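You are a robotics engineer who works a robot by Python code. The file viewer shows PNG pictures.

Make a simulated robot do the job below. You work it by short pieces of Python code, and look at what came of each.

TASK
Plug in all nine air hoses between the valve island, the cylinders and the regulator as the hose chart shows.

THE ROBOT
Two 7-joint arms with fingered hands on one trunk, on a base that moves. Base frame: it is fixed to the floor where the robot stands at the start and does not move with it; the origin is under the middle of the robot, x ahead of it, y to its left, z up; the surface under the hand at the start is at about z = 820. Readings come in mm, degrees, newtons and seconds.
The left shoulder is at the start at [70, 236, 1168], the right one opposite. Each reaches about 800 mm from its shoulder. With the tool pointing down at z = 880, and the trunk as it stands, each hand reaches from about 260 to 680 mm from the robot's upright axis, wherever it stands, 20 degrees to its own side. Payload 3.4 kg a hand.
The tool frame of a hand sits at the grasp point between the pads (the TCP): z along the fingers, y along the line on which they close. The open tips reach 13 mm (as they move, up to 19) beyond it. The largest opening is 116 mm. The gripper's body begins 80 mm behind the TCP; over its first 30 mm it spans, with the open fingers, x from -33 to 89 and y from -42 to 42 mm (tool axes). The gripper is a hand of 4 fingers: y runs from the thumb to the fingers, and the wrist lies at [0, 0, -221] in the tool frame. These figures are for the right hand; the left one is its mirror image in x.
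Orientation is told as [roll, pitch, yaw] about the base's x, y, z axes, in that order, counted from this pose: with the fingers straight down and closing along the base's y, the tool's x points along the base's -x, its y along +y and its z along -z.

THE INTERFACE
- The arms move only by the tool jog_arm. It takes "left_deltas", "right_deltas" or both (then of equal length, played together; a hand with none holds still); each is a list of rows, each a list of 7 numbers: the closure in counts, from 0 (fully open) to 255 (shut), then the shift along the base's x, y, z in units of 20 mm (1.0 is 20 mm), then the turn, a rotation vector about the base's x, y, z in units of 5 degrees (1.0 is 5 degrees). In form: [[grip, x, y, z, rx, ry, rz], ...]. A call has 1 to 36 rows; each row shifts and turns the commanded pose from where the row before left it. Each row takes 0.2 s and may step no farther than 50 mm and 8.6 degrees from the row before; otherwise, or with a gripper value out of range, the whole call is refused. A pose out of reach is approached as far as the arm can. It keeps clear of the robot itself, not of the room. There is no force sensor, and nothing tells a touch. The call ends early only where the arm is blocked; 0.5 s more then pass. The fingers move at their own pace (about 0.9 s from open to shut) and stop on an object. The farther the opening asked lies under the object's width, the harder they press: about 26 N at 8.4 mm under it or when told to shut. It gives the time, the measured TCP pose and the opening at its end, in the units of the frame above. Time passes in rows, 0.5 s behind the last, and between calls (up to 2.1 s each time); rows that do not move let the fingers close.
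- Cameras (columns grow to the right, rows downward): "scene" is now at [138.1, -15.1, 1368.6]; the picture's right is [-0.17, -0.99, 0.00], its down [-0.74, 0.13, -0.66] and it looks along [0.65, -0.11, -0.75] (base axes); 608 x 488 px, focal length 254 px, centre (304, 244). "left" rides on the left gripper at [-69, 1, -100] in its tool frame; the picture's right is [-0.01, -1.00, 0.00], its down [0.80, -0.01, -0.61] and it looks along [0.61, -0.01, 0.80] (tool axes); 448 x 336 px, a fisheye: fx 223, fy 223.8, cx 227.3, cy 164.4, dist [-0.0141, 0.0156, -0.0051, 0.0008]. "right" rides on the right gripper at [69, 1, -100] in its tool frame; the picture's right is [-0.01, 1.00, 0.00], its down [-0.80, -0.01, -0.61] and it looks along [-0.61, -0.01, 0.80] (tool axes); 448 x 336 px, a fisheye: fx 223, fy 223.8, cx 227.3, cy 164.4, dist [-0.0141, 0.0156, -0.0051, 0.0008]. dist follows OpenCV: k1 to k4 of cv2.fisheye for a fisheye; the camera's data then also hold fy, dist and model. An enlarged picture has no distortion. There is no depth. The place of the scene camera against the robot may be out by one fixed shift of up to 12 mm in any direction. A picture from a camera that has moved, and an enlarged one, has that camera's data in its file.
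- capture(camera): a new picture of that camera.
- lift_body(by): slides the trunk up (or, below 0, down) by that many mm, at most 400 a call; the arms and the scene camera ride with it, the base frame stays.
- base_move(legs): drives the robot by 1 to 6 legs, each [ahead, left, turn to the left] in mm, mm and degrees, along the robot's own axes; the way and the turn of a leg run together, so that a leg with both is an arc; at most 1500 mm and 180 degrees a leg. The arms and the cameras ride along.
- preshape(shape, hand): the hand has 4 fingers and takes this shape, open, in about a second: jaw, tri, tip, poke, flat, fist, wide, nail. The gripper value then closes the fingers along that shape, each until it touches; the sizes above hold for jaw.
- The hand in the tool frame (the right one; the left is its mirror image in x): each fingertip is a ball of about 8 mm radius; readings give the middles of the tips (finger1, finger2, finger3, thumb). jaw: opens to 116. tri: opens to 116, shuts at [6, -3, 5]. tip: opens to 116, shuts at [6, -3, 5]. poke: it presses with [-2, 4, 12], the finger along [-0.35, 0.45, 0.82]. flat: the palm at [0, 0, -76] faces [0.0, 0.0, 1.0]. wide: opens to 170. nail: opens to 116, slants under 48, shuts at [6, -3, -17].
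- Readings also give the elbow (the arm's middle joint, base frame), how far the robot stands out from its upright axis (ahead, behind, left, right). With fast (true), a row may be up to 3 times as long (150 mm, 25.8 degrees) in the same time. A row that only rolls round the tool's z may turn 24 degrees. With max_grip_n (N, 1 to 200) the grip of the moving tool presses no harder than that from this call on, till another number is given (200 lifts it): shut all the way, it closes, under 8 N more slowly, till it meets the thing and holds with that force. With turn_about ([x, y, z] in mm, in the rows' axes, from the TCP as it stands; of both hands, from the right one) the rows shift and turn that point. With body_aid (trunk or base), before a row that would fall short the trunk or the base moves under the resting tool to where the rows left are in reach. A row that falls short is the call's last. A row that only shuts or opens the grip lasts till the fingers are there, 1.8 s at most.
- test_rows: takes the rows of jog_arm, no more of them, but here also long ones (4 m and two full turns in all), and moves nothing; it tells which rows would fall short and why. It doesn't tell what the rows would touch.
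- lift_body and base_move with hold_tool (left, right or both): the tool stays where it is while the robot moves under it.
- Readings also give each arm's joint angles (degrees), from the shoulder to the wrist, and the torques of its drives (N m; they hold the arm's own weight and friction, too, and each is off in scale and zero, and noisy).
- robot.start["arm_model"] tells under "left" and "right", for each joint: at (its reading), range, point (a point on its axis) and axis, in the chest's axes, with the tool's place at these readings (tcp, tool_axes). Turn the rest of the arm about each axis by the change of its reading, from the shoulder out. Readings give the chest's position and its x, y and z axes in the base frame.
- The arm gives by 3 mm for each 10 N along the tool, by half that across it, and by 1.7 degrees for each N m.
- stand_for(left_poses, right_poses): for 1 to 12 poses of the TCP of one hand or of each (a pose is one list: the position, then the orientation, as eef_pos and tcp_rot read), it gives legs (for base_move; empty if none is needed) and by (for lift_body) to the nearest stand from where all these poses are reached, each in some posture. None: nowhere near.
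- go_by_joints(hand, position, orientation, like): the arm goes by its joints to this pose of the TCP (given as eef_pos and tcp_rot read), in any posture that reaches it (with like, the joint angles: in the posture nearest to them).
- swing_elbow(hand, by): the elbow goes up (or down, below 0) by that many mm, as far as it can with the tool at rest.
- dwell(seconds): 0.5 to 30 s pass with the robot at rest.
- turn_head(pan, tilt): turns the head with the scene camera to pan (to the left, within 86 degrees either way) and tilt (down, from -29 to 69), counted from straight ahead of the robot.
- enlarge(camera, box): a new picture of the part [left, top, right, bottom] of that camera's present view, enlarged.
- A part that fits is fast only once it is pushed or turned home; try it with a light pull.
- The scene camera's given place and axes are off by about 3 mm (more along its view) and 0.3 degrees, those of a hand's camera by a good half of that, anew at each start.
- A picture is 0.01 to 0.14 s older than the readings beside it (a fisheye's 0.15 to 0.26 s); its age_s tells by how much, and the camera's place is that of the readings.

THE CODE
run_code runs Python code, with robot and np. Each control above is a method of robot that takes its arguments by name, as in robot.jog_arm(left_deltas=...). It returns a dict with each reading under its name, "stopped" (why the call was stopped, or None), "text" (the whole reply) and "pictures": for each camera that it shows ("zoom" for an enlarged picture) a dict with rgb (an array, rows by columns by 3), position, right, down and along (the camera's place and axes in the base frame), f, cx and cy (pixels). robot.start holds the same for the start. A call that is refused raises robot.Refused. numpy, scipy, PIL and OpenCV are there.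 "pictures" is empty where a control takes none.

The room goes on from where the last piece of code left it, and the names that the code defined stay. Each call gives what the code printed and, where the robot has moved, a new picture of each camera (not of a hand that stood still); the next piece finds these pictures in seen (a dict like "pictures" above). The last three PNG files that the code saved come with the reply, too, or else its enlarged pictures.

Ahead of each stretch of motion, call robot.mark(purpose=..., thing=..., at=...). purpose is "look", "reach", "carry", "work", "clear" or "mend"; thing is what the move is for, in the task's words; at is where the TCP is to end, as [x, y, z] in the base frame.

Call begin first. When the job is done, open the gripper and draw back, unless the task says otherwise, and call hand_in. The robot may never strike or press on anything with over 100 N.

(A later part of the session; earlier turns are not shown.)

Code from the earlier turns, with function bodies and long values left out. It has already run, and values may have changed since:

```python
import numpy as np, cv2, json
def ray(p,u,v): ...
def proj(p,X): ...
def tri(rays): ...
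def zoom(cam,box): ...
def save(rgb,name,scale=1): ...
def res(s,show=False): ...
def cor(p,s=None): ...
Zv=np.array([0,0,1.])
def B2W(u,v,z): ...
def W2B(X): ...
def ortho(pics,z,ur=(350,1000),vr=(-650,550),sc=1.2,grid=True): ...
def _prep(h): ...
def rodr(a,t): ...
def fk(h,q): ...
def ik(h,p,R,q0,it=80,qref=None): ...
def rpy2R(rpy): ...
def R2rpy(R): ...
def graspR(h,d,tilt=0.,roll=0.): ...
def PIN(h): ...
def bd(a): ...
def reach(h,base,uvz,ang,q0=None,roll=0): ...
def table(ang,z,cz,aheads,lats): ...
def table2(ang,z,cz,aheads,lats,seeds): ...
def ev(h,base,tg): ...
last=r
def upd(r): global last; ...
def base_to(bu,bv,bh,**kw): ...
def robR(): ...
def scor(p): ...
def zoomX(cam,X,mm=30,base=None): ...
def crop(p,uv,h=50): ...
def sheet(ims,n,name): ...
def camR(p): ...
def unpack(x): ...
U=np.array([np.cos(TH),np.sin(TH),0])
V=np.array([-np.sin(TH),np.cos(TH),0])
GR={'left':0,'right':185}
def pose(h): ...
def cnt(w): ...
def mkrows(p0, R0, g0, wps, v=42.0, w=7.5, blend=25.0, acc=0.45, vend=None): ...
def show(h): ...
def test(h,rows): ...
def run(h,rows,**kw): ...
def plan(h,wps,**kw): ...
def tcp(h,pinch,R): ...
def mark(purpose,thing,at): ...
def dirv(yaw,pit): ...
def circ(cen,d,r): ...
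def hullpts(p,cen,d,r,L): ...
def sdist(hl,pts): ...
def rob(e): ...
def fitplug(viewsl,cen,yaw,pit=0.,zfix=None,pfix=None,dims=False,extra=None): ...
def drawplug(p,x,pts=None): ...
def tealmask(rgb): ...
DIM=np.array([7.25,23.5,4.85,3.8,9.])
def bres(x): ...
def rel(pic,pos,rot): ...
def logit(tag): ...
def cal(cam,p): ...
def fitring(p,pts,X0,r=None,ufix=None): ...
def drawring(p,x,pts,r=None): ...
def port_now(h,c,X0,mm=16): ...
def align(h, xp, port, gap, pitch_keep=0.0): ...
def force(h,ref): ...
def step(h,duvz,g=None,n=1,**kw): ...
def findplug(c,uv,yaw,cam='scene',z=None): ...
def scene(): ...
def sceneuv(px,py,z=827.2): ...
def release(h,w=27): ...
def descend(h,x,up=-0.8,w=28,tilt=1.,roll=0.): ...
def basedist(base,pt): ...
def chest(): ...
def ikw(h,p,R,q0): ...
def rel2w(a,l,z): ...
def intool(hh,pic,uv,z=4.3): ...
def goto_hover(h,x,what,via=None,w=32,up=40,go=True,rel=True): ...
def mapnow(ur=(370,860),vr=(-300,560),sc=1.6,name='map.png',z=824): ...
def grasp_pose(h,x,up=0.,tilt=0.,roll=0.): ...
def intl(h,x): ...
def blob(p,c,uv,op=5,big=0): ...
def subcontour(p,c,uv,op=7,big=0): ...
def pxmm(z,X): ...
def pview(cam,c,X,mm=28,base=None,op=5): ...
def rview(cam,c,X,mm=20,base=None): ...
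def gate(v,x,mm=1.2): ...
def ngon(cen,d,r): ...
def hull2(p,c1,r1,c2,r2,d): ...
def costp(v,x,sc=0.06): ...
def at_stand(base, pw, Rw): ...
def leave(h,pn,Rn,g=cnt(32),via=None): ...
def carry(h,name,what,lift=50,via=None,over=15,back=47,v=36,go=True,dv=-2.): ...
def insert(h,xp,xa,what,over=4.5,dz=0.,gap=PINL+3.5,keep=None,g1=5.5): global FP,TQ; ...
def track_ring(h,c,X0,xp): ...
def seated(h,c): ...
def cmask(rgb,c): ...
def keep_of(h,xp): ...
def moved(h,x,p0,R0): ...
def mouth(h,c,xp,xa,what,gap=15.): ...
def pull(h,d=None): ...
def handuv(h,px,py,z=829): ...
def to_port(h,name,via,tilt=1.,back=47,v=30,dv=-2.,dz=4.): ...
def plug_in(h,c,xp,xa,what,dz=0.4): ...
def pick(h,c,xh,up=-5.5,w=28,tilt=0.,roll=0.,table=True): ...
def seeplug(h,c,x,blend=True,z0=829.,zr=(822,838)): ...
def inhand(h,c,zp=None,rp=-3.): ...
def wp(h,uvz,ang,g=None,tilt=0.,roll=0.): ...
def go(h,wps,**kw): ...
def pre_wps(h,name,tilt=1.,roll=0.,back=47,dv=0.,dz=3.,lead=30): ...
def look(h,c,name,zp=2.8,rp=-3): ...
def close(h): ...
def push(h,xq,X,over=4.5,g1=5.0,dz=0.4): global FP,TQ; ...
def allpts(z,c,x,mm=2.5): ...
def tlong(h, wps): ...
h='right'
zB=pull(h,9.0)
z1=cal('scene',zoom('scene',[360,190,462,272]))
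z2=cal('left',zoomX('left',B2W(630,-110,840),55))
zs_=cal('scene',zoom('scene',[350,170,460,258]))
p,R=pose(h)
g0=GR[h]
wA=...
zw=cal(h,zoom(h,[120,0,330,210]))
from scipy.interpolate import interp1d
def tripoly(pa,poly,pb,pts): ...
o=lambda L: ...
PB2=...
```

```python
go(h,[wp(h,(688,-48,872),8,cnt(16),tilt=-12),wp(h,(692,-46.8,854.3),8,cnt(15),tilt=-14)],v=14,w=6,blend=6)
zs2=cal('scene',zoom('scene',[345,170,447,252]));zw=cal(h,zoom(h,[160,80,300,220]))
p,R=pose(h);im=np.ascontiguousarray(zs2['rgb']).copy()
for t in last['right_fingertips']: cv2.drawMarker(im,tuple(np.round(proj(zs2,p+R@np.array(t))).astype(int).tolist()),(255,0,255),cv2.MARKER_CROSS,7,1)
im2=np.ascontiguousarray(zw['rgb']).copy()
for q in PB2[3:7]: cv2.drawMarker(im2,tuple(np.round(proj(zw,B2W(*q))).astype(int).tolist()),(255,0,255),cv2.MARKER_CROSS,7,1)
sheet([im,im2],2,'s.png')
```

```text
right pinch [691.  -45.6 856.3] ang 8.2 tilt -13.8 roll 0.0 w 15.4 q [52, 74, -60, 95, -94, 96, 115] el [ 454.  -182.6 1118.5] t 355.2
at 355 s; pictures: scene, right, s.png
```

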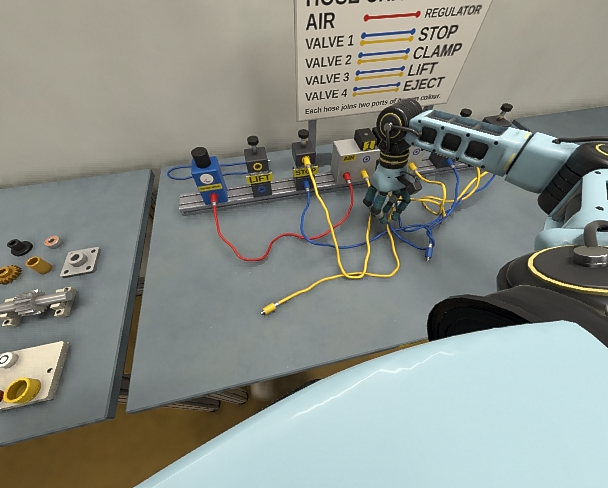

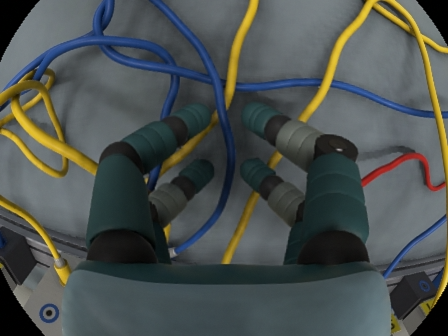

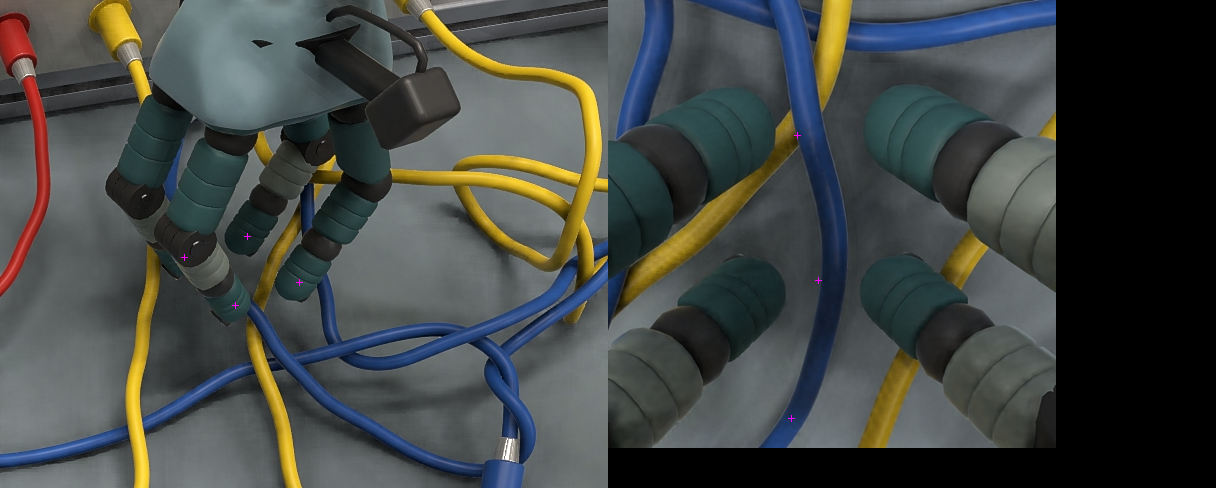

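```python
def hwidth(z,c,uv,half=30):
    a=z['rgb'].astype(float);y=int(uv[1]);rows=a[y-2:y+3].mean(0)
    ch=(rows[:,2]-rows[:,0]) if c=='b' else (rows[:,0]-rows[:,2])
    x=int(uv[0]);seg=ch[x-half:x+half];bg=np.median(np.r_[seg[:5],seg[-5:]]);
    L=ch[x-9:x-5].mean();Rr=ch[x+5:x+9].mean()
    i=x
    while ch[i]>(L+bg)/2:i-=1
    l=i+((L+bg)/2-ch[i])/(ch[i+1]-ch[i]);j=x
    while ch[j]>(Rr+bg)/2:j+=1
    r=j-((Rr+bg)/2-ch[j])/(ch[j-1]-ch[j]);return l,r
print(zw['f'],DIM)
for uv in[(222,210),(225,260),(223,300),(217,340)]:
    l,r=hwidth(zw,'b',uv,24);o_,d_=ray(zw,(l+r)/2,uv[1])
    print(np.round([l,r,r-l],1),[np.round(W2B(o_+d_*(zw['f']*D/(r-l))/(d_@zw['along'])),1) for D in (5.6,6.0)])
print(tripoly(zs_,[(150,110),(142,165),(160,210),(185,250),(220,285),(240,322),(275,365)],zw,[(183,30),(200,120),(222,210),(225,260),(217,340),(190,410)]))
```

```text
653.2 [ 7.2 23.5  4.8  3.8  9. ]
[209.4 235.9  26.6] [array([674.7, -46.1, 850.6]), array([677.7, -45.6, 841.2])]
[213.2 239.   25.8] [array([685.7, -43.8, 851.1]), array([689.4, -43.1, 841.8])]
[209.1 234.7  25.6] [array([694.1, -43.5, 853.6]), array([698.5, -42.8, 844.4])]
[201.1 226.2  25.1] [array([703.9, -44. , 854.2]), array([709. , -43.3, 845.1])]
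   [640.6 -58.7 849.2] 0.1
   [655.4 -53.3 858.3] 0.1
   [671.9 -46.8 859.7] 0.1
   [682.5 -44.6 859.2] 0.1
   [701.1 -43.6 859.2] 0.0
   [723.2 -46.9 854.1] 0.1
[[640.6 -58.7 849.2]
 [655.4 -53.3 858.3]
 [671.9 -46.8 859.7]
 [682.5 -44.6 859.2]
 [701.1 -43.6 859.2]
 [723.2 -46.9 854.1]]
at 355 s; pictures: none, as the robot has not moved
```

```python
step(h,(0,1.5,-1.0),g=cnt(12))
run(h,[[cnt(0.5),0,0,0,0,0,0],[cnt(0.5),0,0,0,0,0,0]],max_grip_n=14);print(last['right_fingertips'])
zw=cal(h,zoom(h,[160,80,300,220]));sheet([zw['rgb']],2,'s.png')
```

```text
right pinch [689.7 -43.3 855. ] ang 8.4 tilt -13.7 roll -0.0 w 10.8 q [52, 74, -60, 95, -94, 96, 115] el [ 454.  -182.6 1118.5] t 356.3
right pinch [690.  -43.4 854.9] ang 8.2 tilt -13.8 roll 0.1 w 0.0 q [52, 74, -60, 95, -94, 96, 115] el [ 457.8 -184.2 1120.1] t 357.8
[[18.7, 6.7, 6.2], [-19.0, 8.8, 6.5], [-18.7, -7.7, 6.2], [17.7, -3.0, 5.5]]
at 358 s; pictures: scene, right, s.png
```

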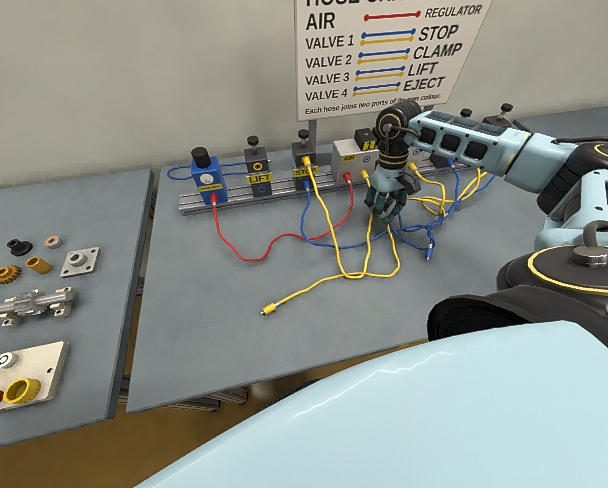

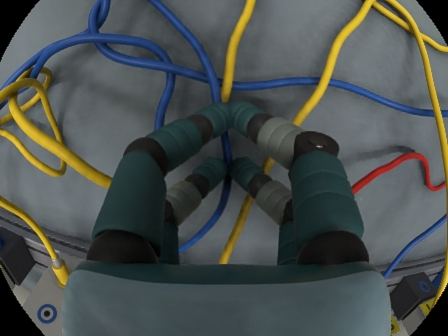

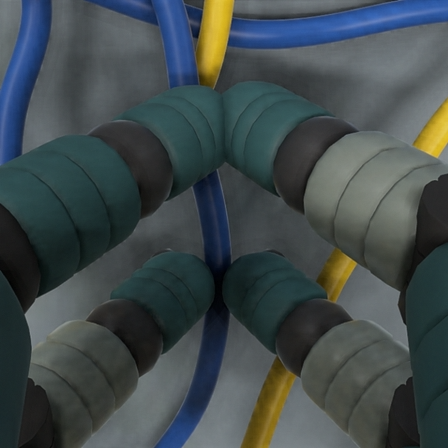

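```python
G2=cnt(0.5)
mark('carry','blue hose for valve 4, unwind it from the other blue hose',wp(h,(500,-40,900),65)[0])
go(h,[wp(h,(672,-46,885),10,G2,tilt=-12),wp(h,(590,-45,905),35,G2,tilt=-8),wp(h,(510,-35,905),62,G2,tilt=-4)],v=20,w=6)
print(last['right_fingertips'])
z1=zoom('scene',[350,190,470,286]);z2=zoomX('left',B2W(600,-110,850),70)
sheet([z1['rgb'],z2['rgb']],2,'s.png')
```

```text
13 right hand would fall short: row 12 (row 12: joint 4 at its end (1 is at the shoulder); short by 9.0 mm and 3.0 degrees; the last pose is in reach with the trunk moved by 50.0 mm; with body_aid the robot looks for a place from which the rows are in reach)
right fingertips at the last pose, as now bent (base frame): [[453.0, -190.0, 907.0], [477.0, -161.0, 904.0], [490.0, -173.0, 904.0], [461.0, -196.0, 908.0]]
Traceback (most recent call last):
  File "code165", line 3, in <module>
    go(h,[wp(h,(672,-46,885),10,G2,tilt=-12),wp(h,(590,-45,905),35,G2,tilt=-8),wp(h,(510,-35,905),62,G2,tilt=-4)],v=20,w=6)
    ~~^^^^^^^^^^^^^^^^^^^^^^^^^^^^^^^^^^^^^^^^^^^^^^^^^^^^^^^^^^^^^^^^^^^^^^^^^^^^^^^^^^^^^^^^^^^^^^^^^^^^^^^^^^^^^^^^^^^^^
  File "code103", line 6, in go
    if not t.startswith('every row'): print(len(rows),t[:500]);raise RuntimeError('out of reach')
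                                                               ^^^^^^^^^^^^^^^^^^^^^^^^^^^^^^^^^^
RuntimeError: out of reach
at 359 s; pictures: scene
```

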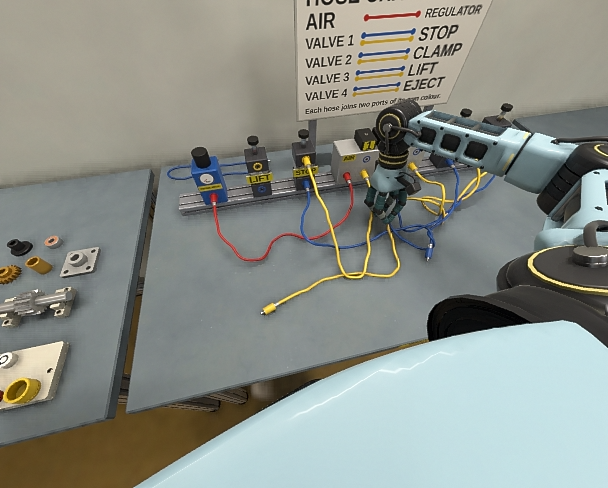

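```python
for ang,tl,rl in((40,-18,0),(40,-22,8),(30,-25,0),(55,-15,15)):
    wps=[wp(h,(672,-46,885),10,G2,tilt=-14),wp(h,(590,-45,903),(ang+10)/2,G2,tilt=(tl-14)/2,roll=rl/2),wp(h,(510,-35,900),ang,G2,tilt=tl,roll=rl),wp(h,(470,-30,895),ang,G2,tilt=tl,roll=rl),wp(h,(450,-80,835),ang,G2,tilt=tl,roll=rl)]
    print(ang,tl,rl,test(h,plan(h,wps,v=20,w=6)).split('\n')[0][:200])
```

```text
40 -18 0 right hand would fall short: row 12, 13 (row 12: joint 4 at its end (1 is at the shoulder); short by 5.0 mm and 0.0 degrees; another posture of the arm reaches the last pose; with body_aid the robot l
40 -22 8 every row is in reach
30 -25 0 every row is in reach
55 -15 15 every row is in reach
at 362 s; pictures: scene
```

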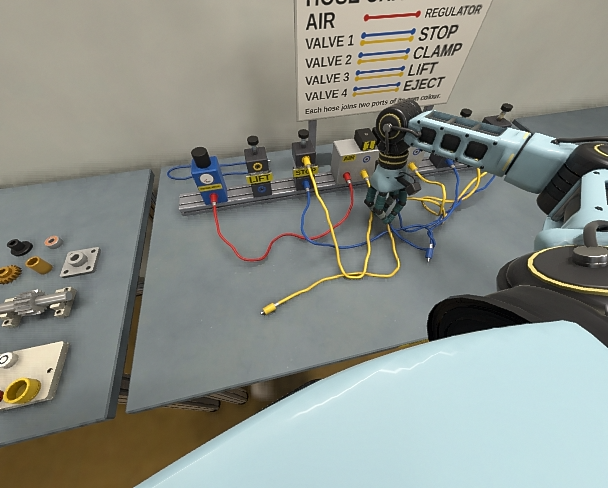

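```python
ang,tl,rl=55,-15,15
run(h,plan(h,[wp(h,(672,-46,885),10,G2,tilt=-14),wp(h,(590,-45,903),(ang+10)/2,G2,tilt=(tl-14)/2,roll=rl/2),wp(h,(510,-35,900),ang,G2,tilt=tl,roll=rl)],v=20,w=6))
print(last['right_fingertips'])
z1=zoom('scene',[350,190,470,286]);z2=zoomX('left',B2W(600,-110,850),70)
sheet([z1['rgb'],z2['rgb']],2,'s.png')
```

```text
right pinch [510.3 -34.5 899.9] ang 58.6 tilt -14.6 roll 15.2 w 0.0 q [47, 103, -62, 132, -81, 90, 78] el [ 360.5 -223.7 1208.1] t 366.7
[[18.7, 6.7, 6.2], [-19.0, 8.8, 6.5], [-18.7, -7.7, 6.2], [18.0, -3.3, 4.6]]
at 368 s; pictures: scene, right, s.png
```

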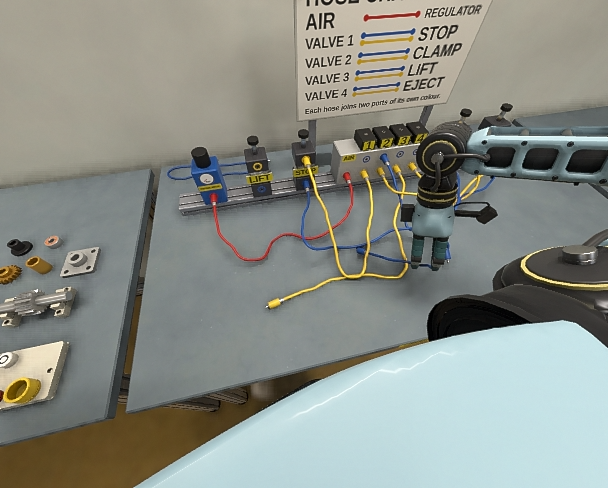

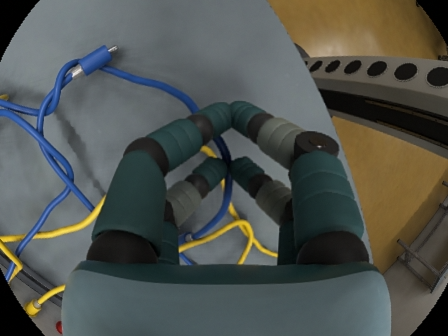

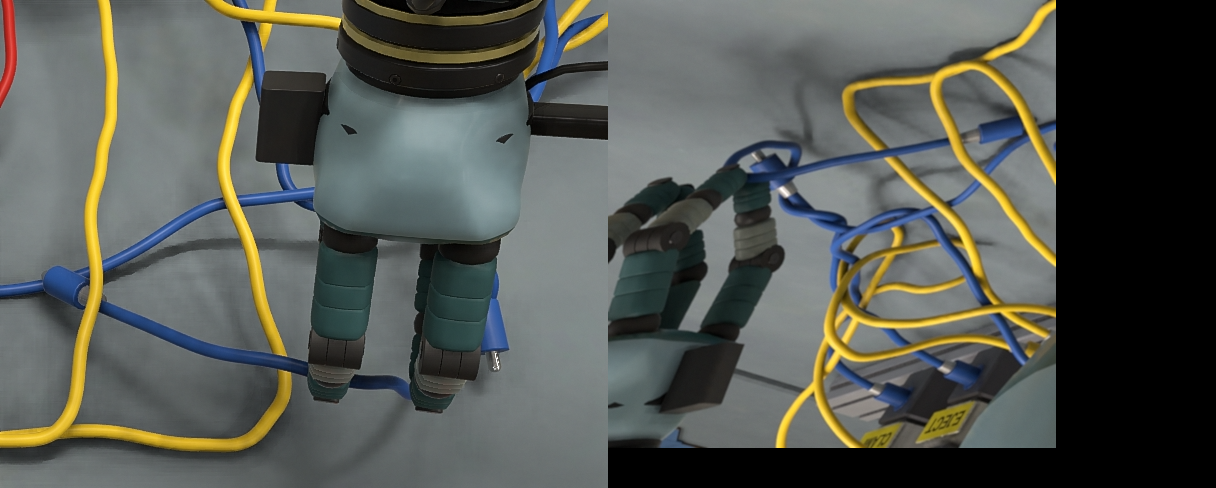

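```python
zw=cal(h,zoom(h,[0,30,150,180]));zw2=cal(h,zoom(h,[30,35,125,130]));z2=zoomX('left',B2W(580,-140,870),30)
sheet([zw['rgb'],zw2['rgb'],z2['rgb']],3,'s.png')
```

```text
at 371 s; pictures: s.png
```

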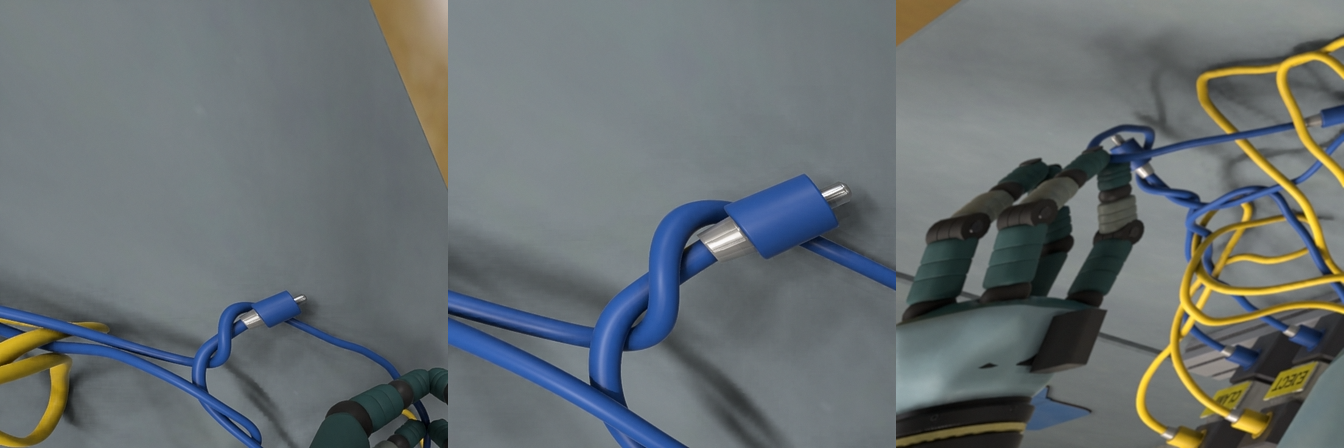

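```python
z2c=cal('left',z2)
X,e=tri([ray(zw2,782-448,215),ray(z2c,1127-896,152)]);print(W2B(X),e)
v_=pview(h,'b',X,20)
x0=np.r_[X,165,0];va=allpts(zw2,'b',x0,3) if False else None
Xt,e=tri([ray(zw2,848-448,190),ray(z2c,1115-896,137)]);print('tip',W2B(Xt),e)
Xh,e=tri([ray(zw2,610-448,335),ray(z2c,1198-896,208)]);print('hook',W2B(Xh),e)
```

```text
[ 539.  -152.8  842.2] [0.39053600084445217, 0.39053600084448065]
tip [ 521.4 -148.3  837.7] [2.8621523816923937, 2.8621523816923395]
hook [ 603.5 -153.1  855.9] [7.498549390806465, 7.498549390806459]
at 373 s; pictures: 1122_zoom.png
```

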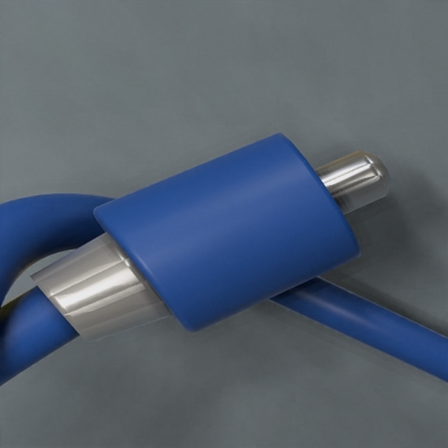

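```python
def wq(uvz,ang,lean,toward,g):
    # tool leaning by 'lean' degrees, the wrist toward the bench direction 'toward'
    R=rodr(np.cross(Zv,bd(toward)),np.radians(lean))@graspR(h,bd(ang));return (tcp(h,B2W(*uvz),R),R,g)
W1=[wq((478,-80,850),62,20,-20,G2),wq((462,-170,843),66,17,-35,G2),wq((480,-270,850),70,10,-50,G2),wq((510,-325,872),70,6,-50,G2)]
W2=[wq((510,-270,975),66,12,-50,G2),wq((520,-150,1015),60,24,-30,G2),wq((520,-50,965),55,26,-10,G2)]
t=test(h,plan(h,W1+W2,v=26,w=6));print(t.split('\n')[0][:400])
```

```text
every row is in reach
at 375 s; pictures: scene
```

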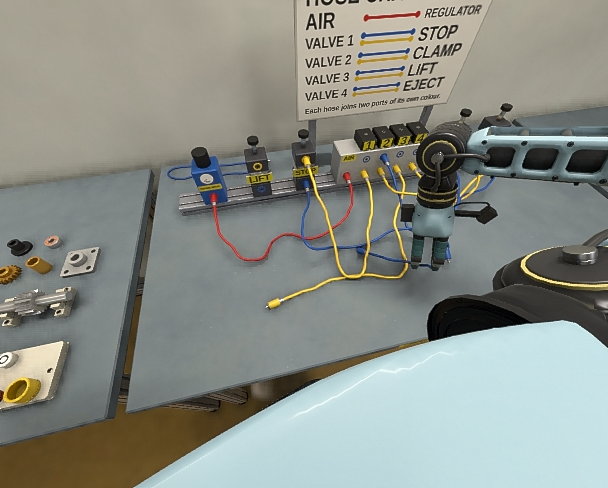

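```python
mark('work','blue hose for valve 4, unwind it from the other blue hose',W1[-1][0])
run(h,plan(h,W1,v=26,w=6));print(last['right_fingertips'])
z1=zoom('scene',[370,190,490,286]);z2=zoomX('left',B2W(570,-180,850),70)
sheet([z1['rgb'],z2['rgb']],2,'s.png')
```

```text
right pinch [ 509.2 -325.3  871.4] ang 70.2 tilt 3.1 roll 4.9 w 0.0 q [54, 120, -91, 86, -65, 66, -7] el [ 284.2 -222.1 1236.3] t 379.4
[[18.7, 6.7, 6.2], [-18.8, 8.4, 5.9], [-19.4, -6.5, 6.1], [18.0, -3.3, 4.6]]
at 380 s; pictures: scene, right, s.png
```

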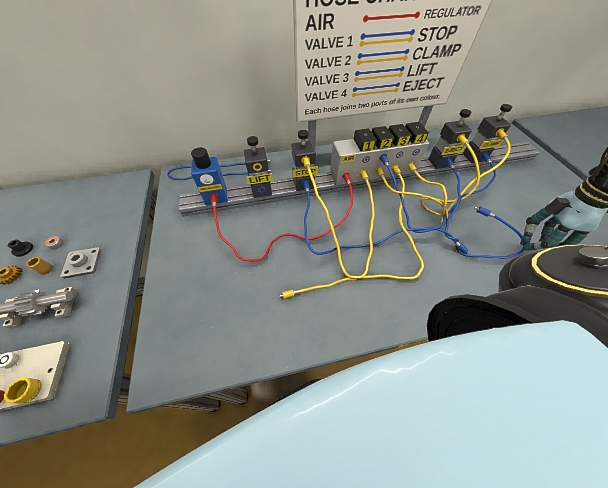

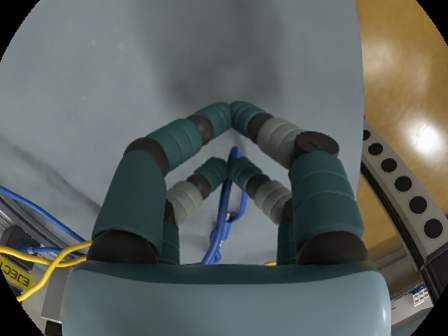

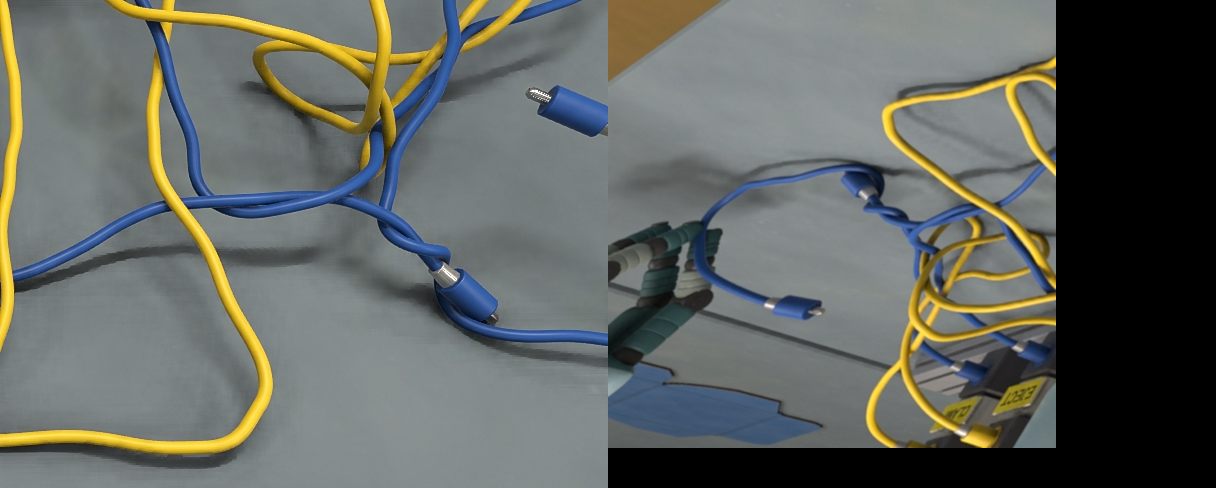

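```python
W2=[wq((508,-290,960),70,8,-50,G2),wq((512,-160,1025),75,22,-30,G2),wq((530,-10,1015),80,24,-10,G2),wq((550,85,1000),85,18,5,G2)]
mark('work','blue hose for valve 4, unwind it from the other blue hose',W2[-1][0])
go(h,W2,v=26,w=6);print(last['right_fingertips'])
z1=zoom('scene',[350,170,490,282]);z2=zoomX('left',B2W(620,-100,920),90)
sheet([z1['rgb'],z2['rgb']],2,'s.png')
```

```text
right pinch [ 551.7   84.8 1001.9] ang 85.0 tilt -3.6 roll 17.9 w 0.0 q [55, 72, -43, 126, -74, 115, 76] el [ 466.8 -178.5 1134.3] t 385.8
[[18.7, 6.7, 6.2], [-19.4, 7.3, 6.2], [-19.2, -6.4, 6.7], [18.0, -3.3, 4.6]]
at 387 s; pictures: scene, right, s.png
```

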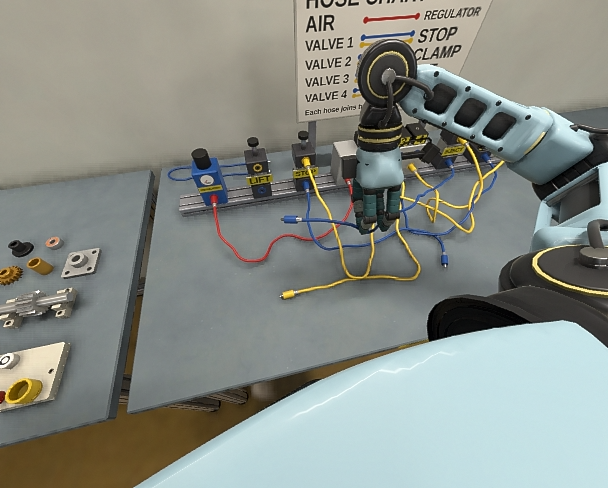

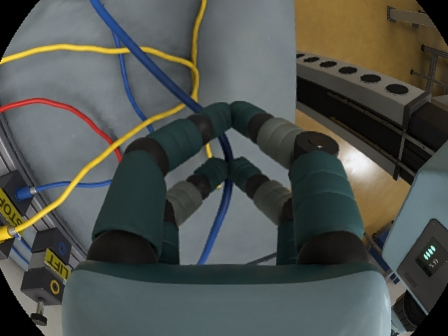

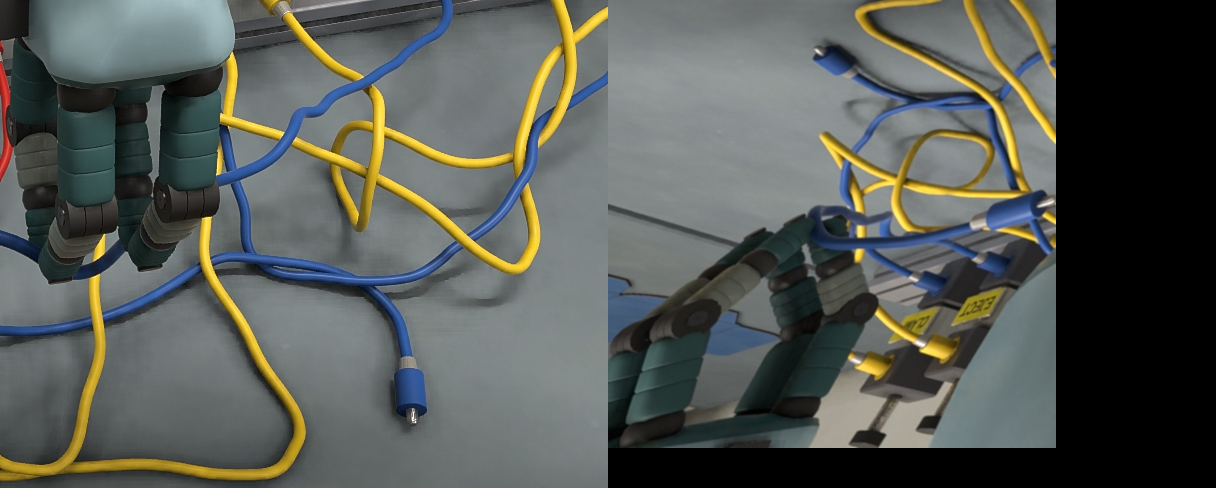

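```python
W3=[wq((525,-90,995),88,20,-25,G2),wq((495,-270,935),90,9,-45,G2),wp(h,(482,-325,865),90,G2,tilt=-2),wp(h,(480,-335,834),90,G2,tilt=-4)]
t=test(h,plan(h,W3,v=30,w=6));print(t.split('\n')[0][:300])
print(tlong(h,W3+[wp(h,(480,-320,880),90),wp(h,(480,-200,868),90),wp(h,(480,-200,826),90)]).split('\n')[0][:300])
if t.startswith('every'):
    mark('carry','blue hose for valve 4, lay its plug on the open bench',W3[-1][0])
    run(h,plan(h,W3,v=30,w=6))
    z1=zoom('scene',[410,180,550,292]);z2=zoomX('left',B2W(540,-250,850),110)
    sheet([z1['rgb'],z2['rgb']],2,'s.png')
```

```text
every row is in reach
every row is in reach
right pinch [ 476.1 -335.8  840.8] ang 90.4 tilt -3.5 roll -0.1 w 0.0 q [62, 125, -101, 94, -78, 54, -21] el [ 252.4 -220.2 1232.6] t 393.9
at 395 s; pictures: scene, right, s.png
```

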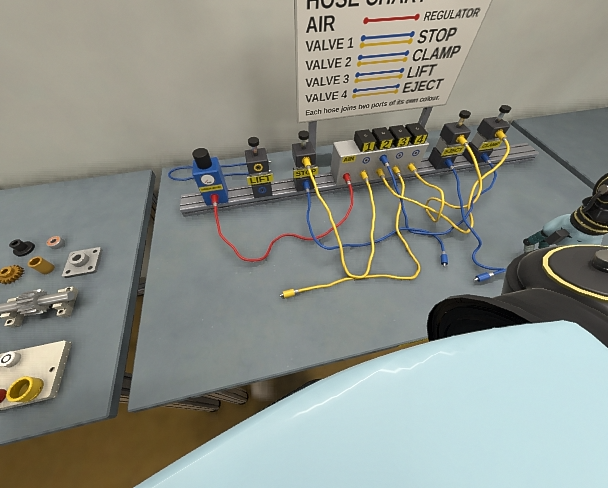

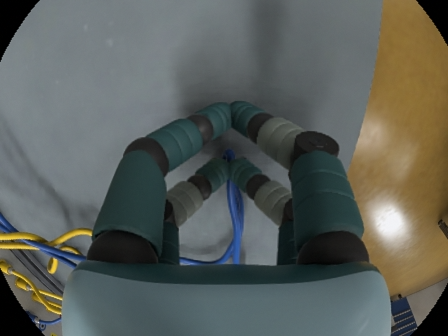

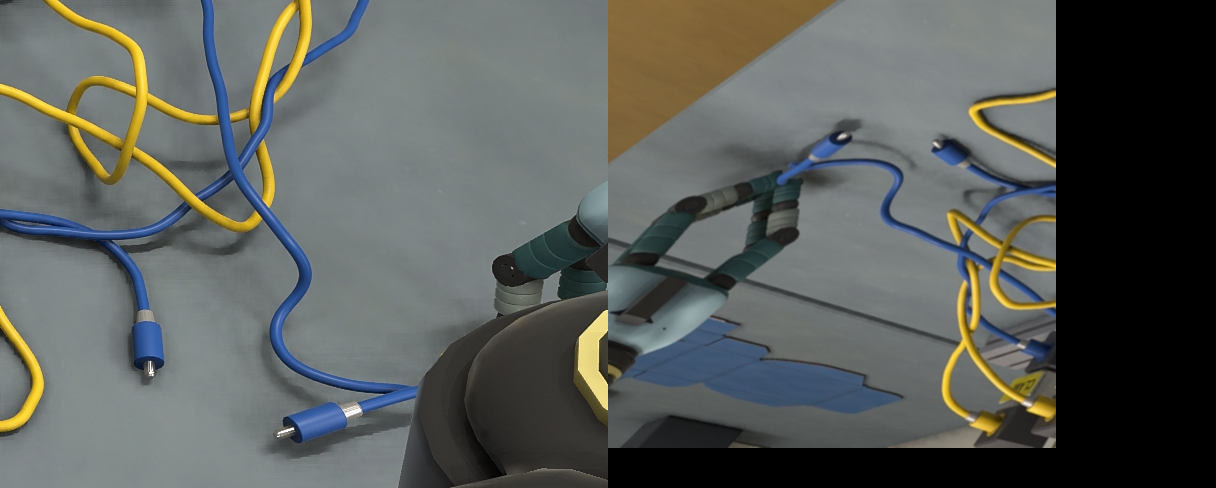

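```python
p,R=pose(h);mark('reach','blue hose for valve 4, second plug',wp(h,(470,-215,828),90)[0])
run(h,[[cnt(14),0,0,-0.1,0,0,0],[cnt(26),0,0,0,0,0,0]])
go(h,[(p+[0,0,35],R,cnt(28)),wp(h,(482,-290,900),90,cnt(28))],v=26)
z1=zoom('scene',[410,200,550,312]);z2=zoomX('left',B2W(540,-250,850),110)
sheet([z1['rgb'],z2['rgb']],2,'s.png')
```

```text
right pinch [ 479.6 -334.9  830.9] ang 90.3 tilt -3.4 roll -0.0 w 26.3 q [61, 124, -102, 94, -78, 53, -20] el [ 258.6 -220.4 1231.9] t 396.8
right pinch [ 481.4 -291.9  900.9] ang 90.3 tilt -0.5 roll -0.1 w 27.3 q [60, 133, -90, 106, -75, 63, -16] el [ 223.6 -204.9 1256.5] t 398.7
at 399 s; pictures: scene, right, s.png
```

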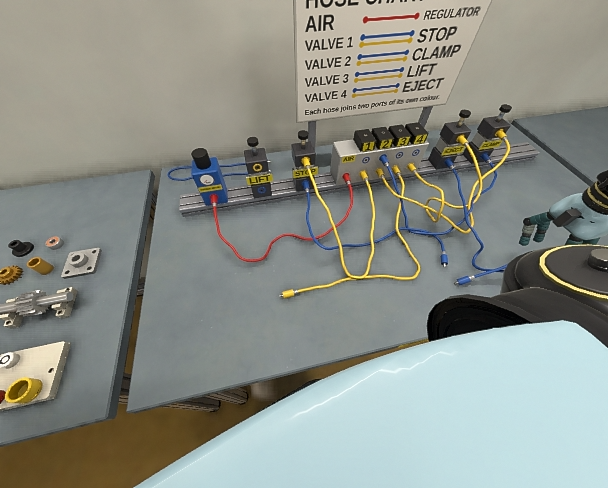

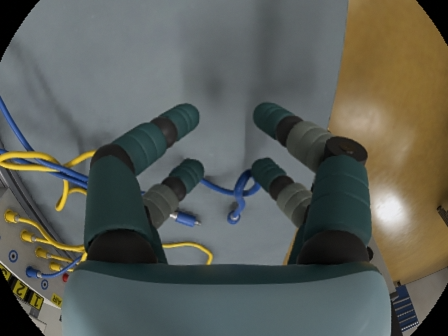

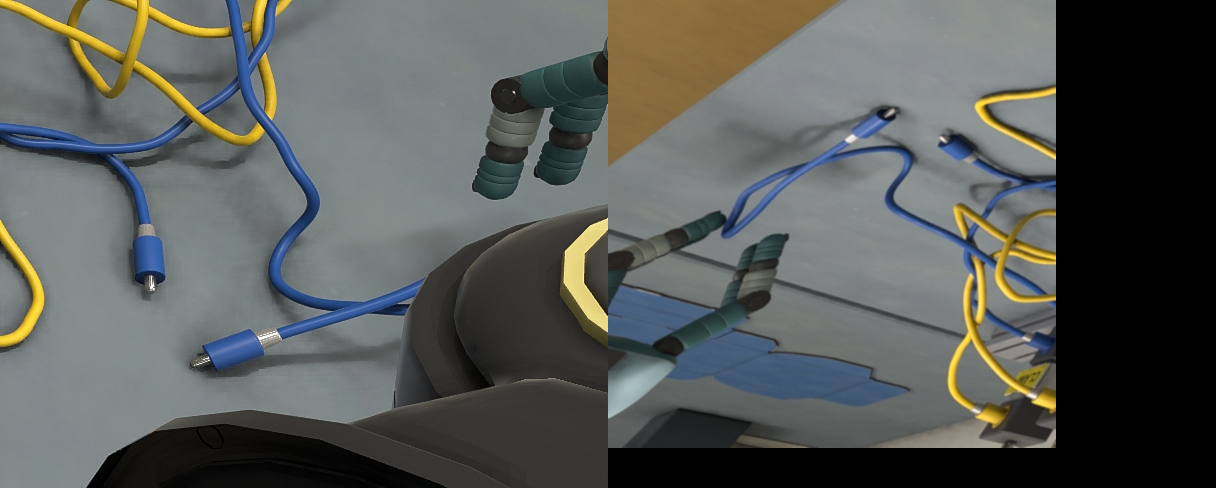

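```python
z1c=cal('scene',z1);z2c=cal('left',z2)
X,e=tri([ray(z1c,232,349),ray(z2c,872-608,124)]);print(W2B(X),e)
Xt,e=tri([ray(z1c,192,365),ray(z2c,899-608,109)]);print('tip',W2B(Xt),e)
Xf,e=tri([ray(z1c,280,335),ray(z2c,846-608,143)]);print('ferrule',W2B(Xf),e)
d=W2B(Xt-Xf);yw=np.degrees(np.arctan2(d[1],d[0]));pt=np.degrees(np.arcsin(d[2]/np.linalg.norm(d)));print(yw,pt)
zs=cal('scene',zoomX('scene',X,30));x0=np.r_[X,yw,pt];va=allpts(zs,'b',x0,4) if False else None
zr=cal(h,zoomX(h,X,45));zl=cal('left',zoomX('left',X,30))
sheet([drawplug(zs,x0),drawplug(zr,x0),drawplug(zl,x0)],3,'s.png')
```

```text
[ 476.5 -165.4  830.3] [1.3706912777332902, 1.370691277733217]
tip [ 479.1 -150.6  816.1] [2.9137476720327333, 2.9137476720327538]
ferrule [ 474.7 -183.5  844.4] [2.580601204715946, 2.5806012047158897]
82.45867129563464 -40.412878440006075
at 399 s; pictures: s.png
```

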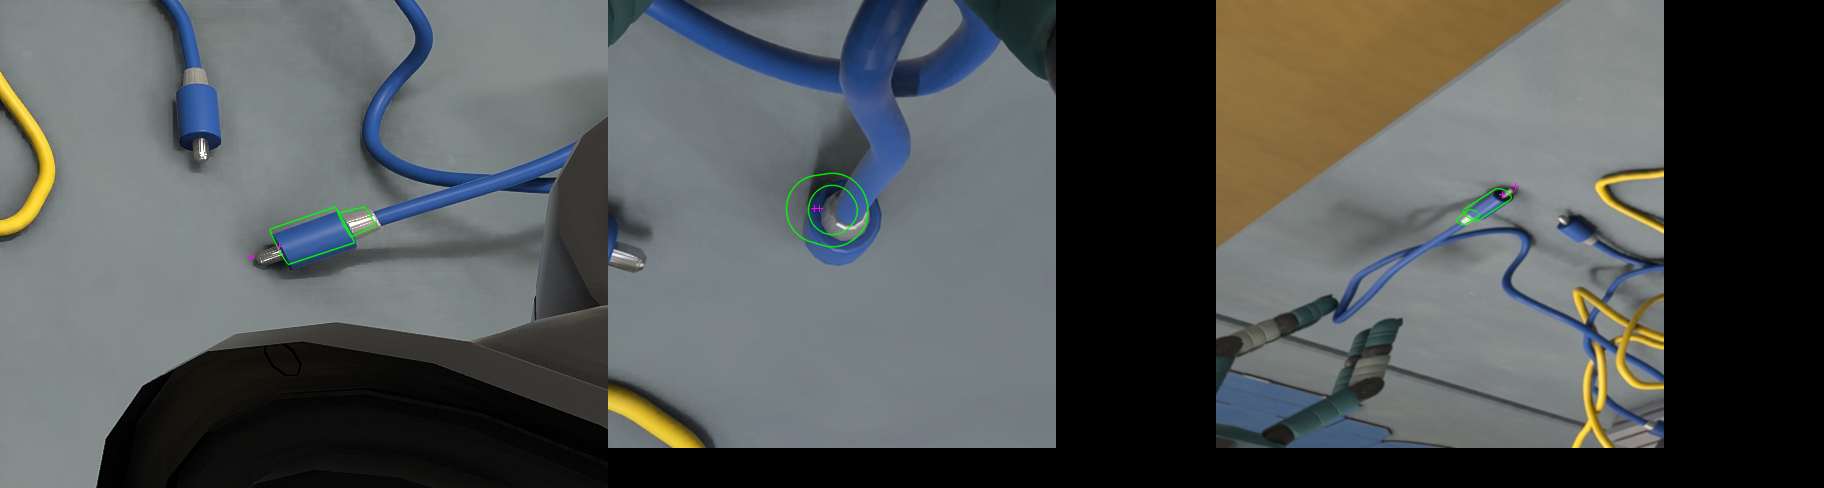

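```python
zr=cal(h,zoom(h,[190,130,300,240]));zl=cal('left',zoomX('left',B2W(480,-280,895),20))
p,R=pose(h);im=np.ascontiguousarray(zl['rgb']).copy()
for t in last['right_fingertips']: cv2.drawMarker(im,tuple(np.round(proj(zl,p+R@np.array(t))).astype(int).tolist()),(255,0,255),cv2.MARKER_CROSS,7,1)
sheet([zr['rgb'],im],3,'s.png');print(last['right_fingertips'])
```

```text
[[18.8, 22.1, 5.0], [-18.7, 22.3, 4.8], [-19.1, -21.5, 4.8], [17.6, -22.2, 5.0]]
at 399 s; pictures: s.png
```

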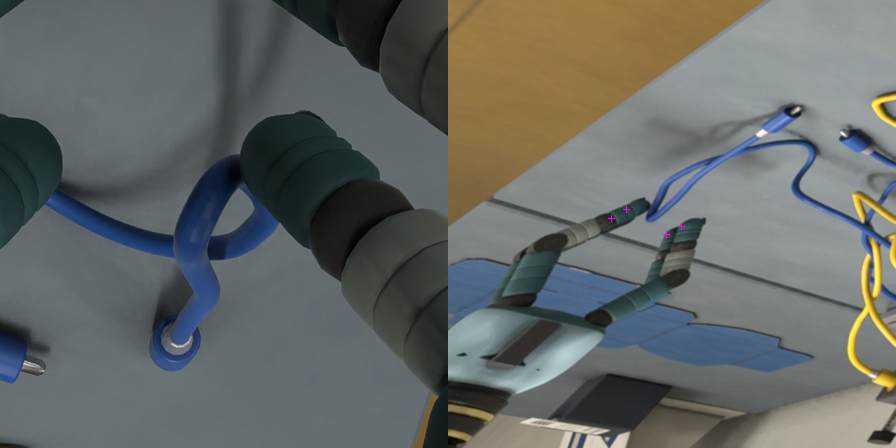

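```python
p,R=pose(h)
go(h,[(p+[0,0,2],R,cnt(52)),(p+[0,0,22]+10*V,R,cnt(52)),wp(h,(485,-215,925),90,cnt(34))],v=16,blend=8)
z1=zoom('scene',[410,200,550,312]);z2=zoomX('left',B2W(520,-230,850),90)
sheet([z1['rgb'],z2['rgb']],2,'s.png')
```

```text
right pinch [ 485.2 -213.4  925.7] ang 89.8 tilt -0.1 roll -0.1 w 33.0 q [57, 139, -83, 123, -77, 64, -3] el [ 207.7 -191.1 1277.8] t 400.8
at 401 s; pictures: scene, right, s.png
```

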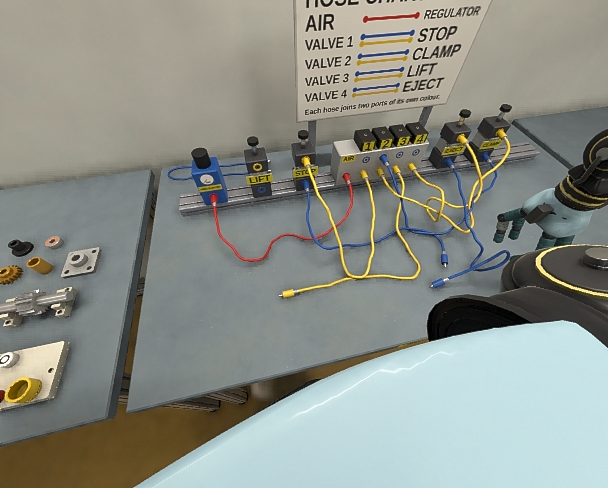

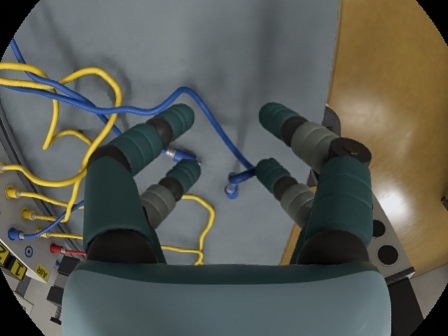

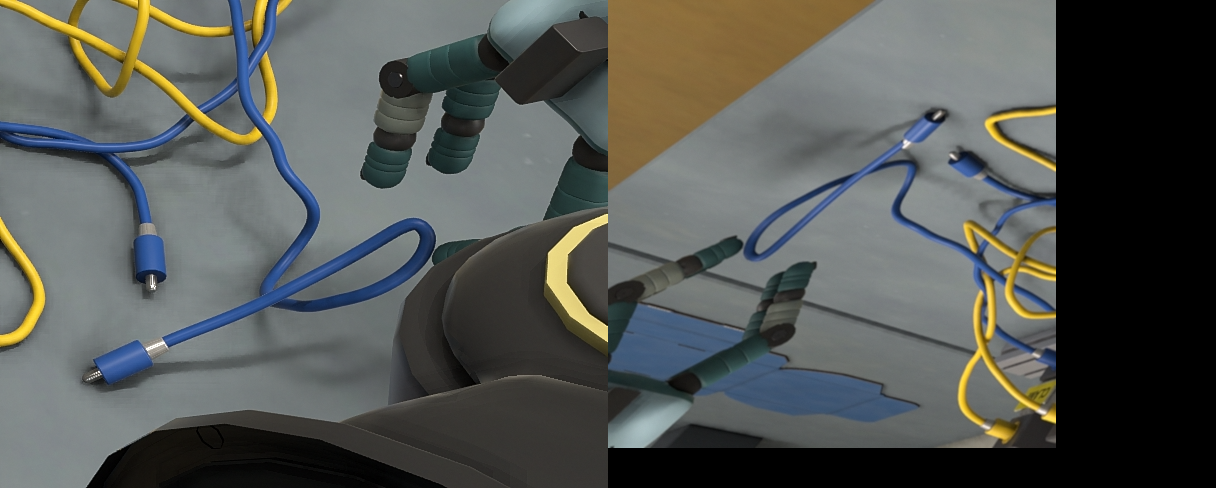

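```python
p,R=pose(h);T=[p+R@np.array(t) for t in last['right_fingertips']];print([W2B(t) for t in T])
Xs=min(T[1:3],key=lambda t:W2B(t)[0])
zr=cal(h,zoomX(h,Xs,14));zl=cal('left',zoomX('left',Xs,10));zs=cal('scene',zoomX('scene',Xs,10))
ims=[]
for z in(zr,zl,zs):
    im=np.clip(z['rgb'].astype(float)*1.5,0,255).astype(np.uint8).copy();cv2.drawMarker(im,tuple(np.round(proj(z,Xs)).astype(int).tolist()),(255,0,255),cv2.MARKER_CROSS,7,1);ims.append(im)
sheet(ims,3,'s.png')
```

```text
[array([ 460. , -251.2,  925.6]), array([ 460.8, -213. ,  925.3]), array([ 510.1, -213.2,  925.1]), array([ 510.3, -250.2,  926.1])]
at 401 s; pictures: s.png
```

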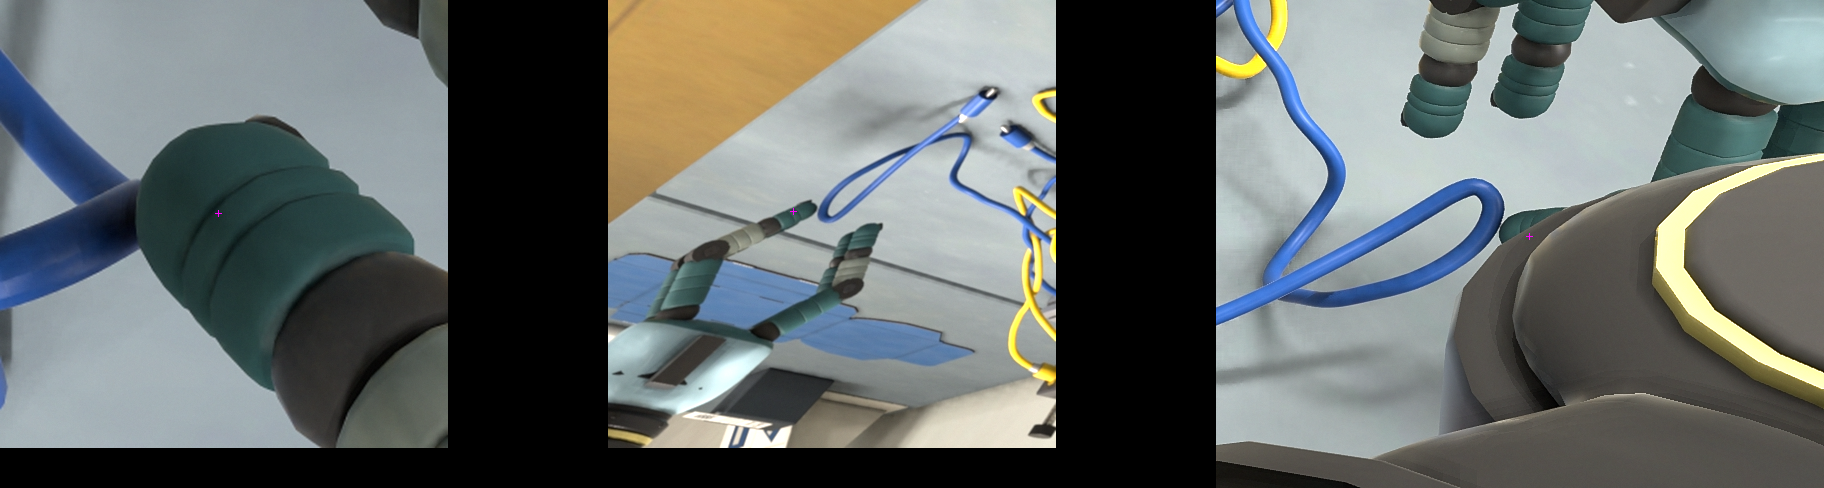

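```python
G3=cnt(45)
W4=[wq((475,-380,890),75,8,80,G3),wq((450,-530,865),60,22,95,G3),wq((430,-600,862),55,32,100,G3),wq((412,-645,862),55,38,100,G3)]
for n in(2,3,4): print(n,test(h,plan(h,W4[:n],v=30,w=6)).split('\n')[0][:260])
for q in[(450,-530,865),(430,-600,862),(412,-645,862)]: print(np.linalg.norm(np.array(q)+[-28,-12,0]-[785,-307,875]))
```

```text
2 every row is in reach
3 every row is in reach
4 every row is in reach
432.5436394168801
489.7785213747128
532.4190079251491
at 401 s; pictures: scene
```

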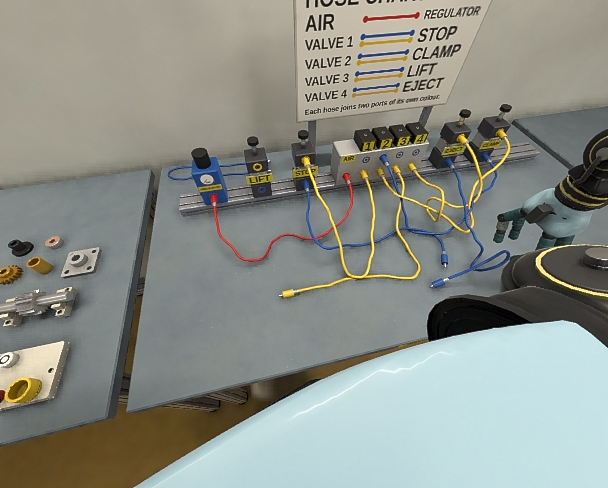

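```python
mark('mend','blue hose for valve 4, caught on a fingertip',W4[2][0])
run(h,plan(h,W4[:3],v=26,w=6))
z2=zoomX('left',B2W(520,-450,850),200);z1=zoom('scene',[420,130,608,281])
sheet([z1['rgb'],z2['rgb']],2,'s.png')
```

```text
right pinch [ 431.  -600.9  861.1] ang 50.6 tilt -21.8 roll -21.7 w 44.1 q [79, 111, -125, 42, -65, 35, -21] el [ 299.4 -231.  1172.7] t 404.8
at 405 s; pictures: scene, right, s.png
```

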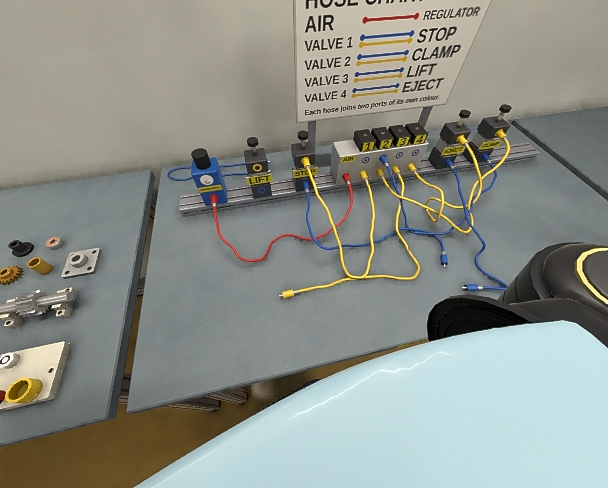

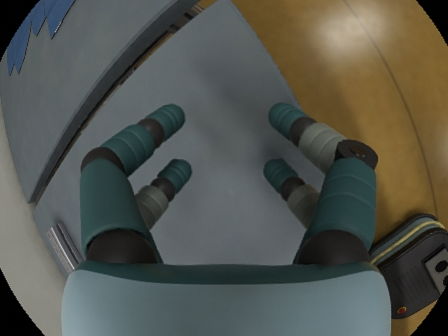

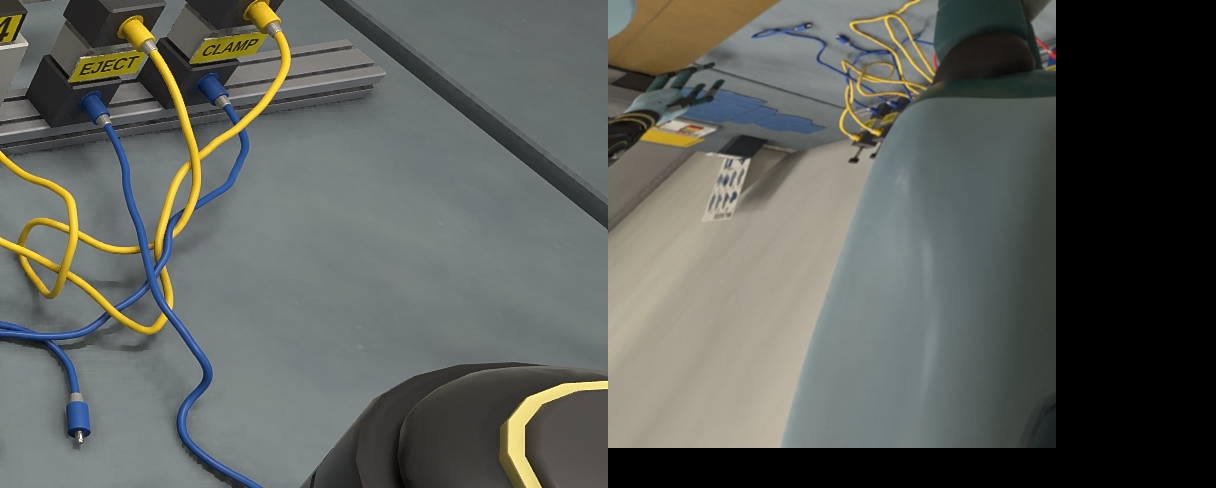

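```python
print(sceneuv(469,287),sceneuv(444,259))
xa_,va_=findplug('b',sceneuv(469,287)[:2],60)
xb_,vb_=findplug('b',sceneuv(444,259)[:2],155)
z2=zoomX('left',B2W(470,-220,830),70)
sheet([drawplug(va_[0],xa_,va_[1]),drawplug(vb_[0],xb_,vb_[1]),z2['rgb']],3,'s.png')
```

```text
[ 458.1 -170.7  827.2] [ 537.8 -154.5  827.2]
found [ 455.8 -174.7  827.2] yaw 77.8 fit 0.093
found [ 535.9 -153.4  827.2] yaw 153.4 fit 0.089
at 405 s; pictures: s.png
```

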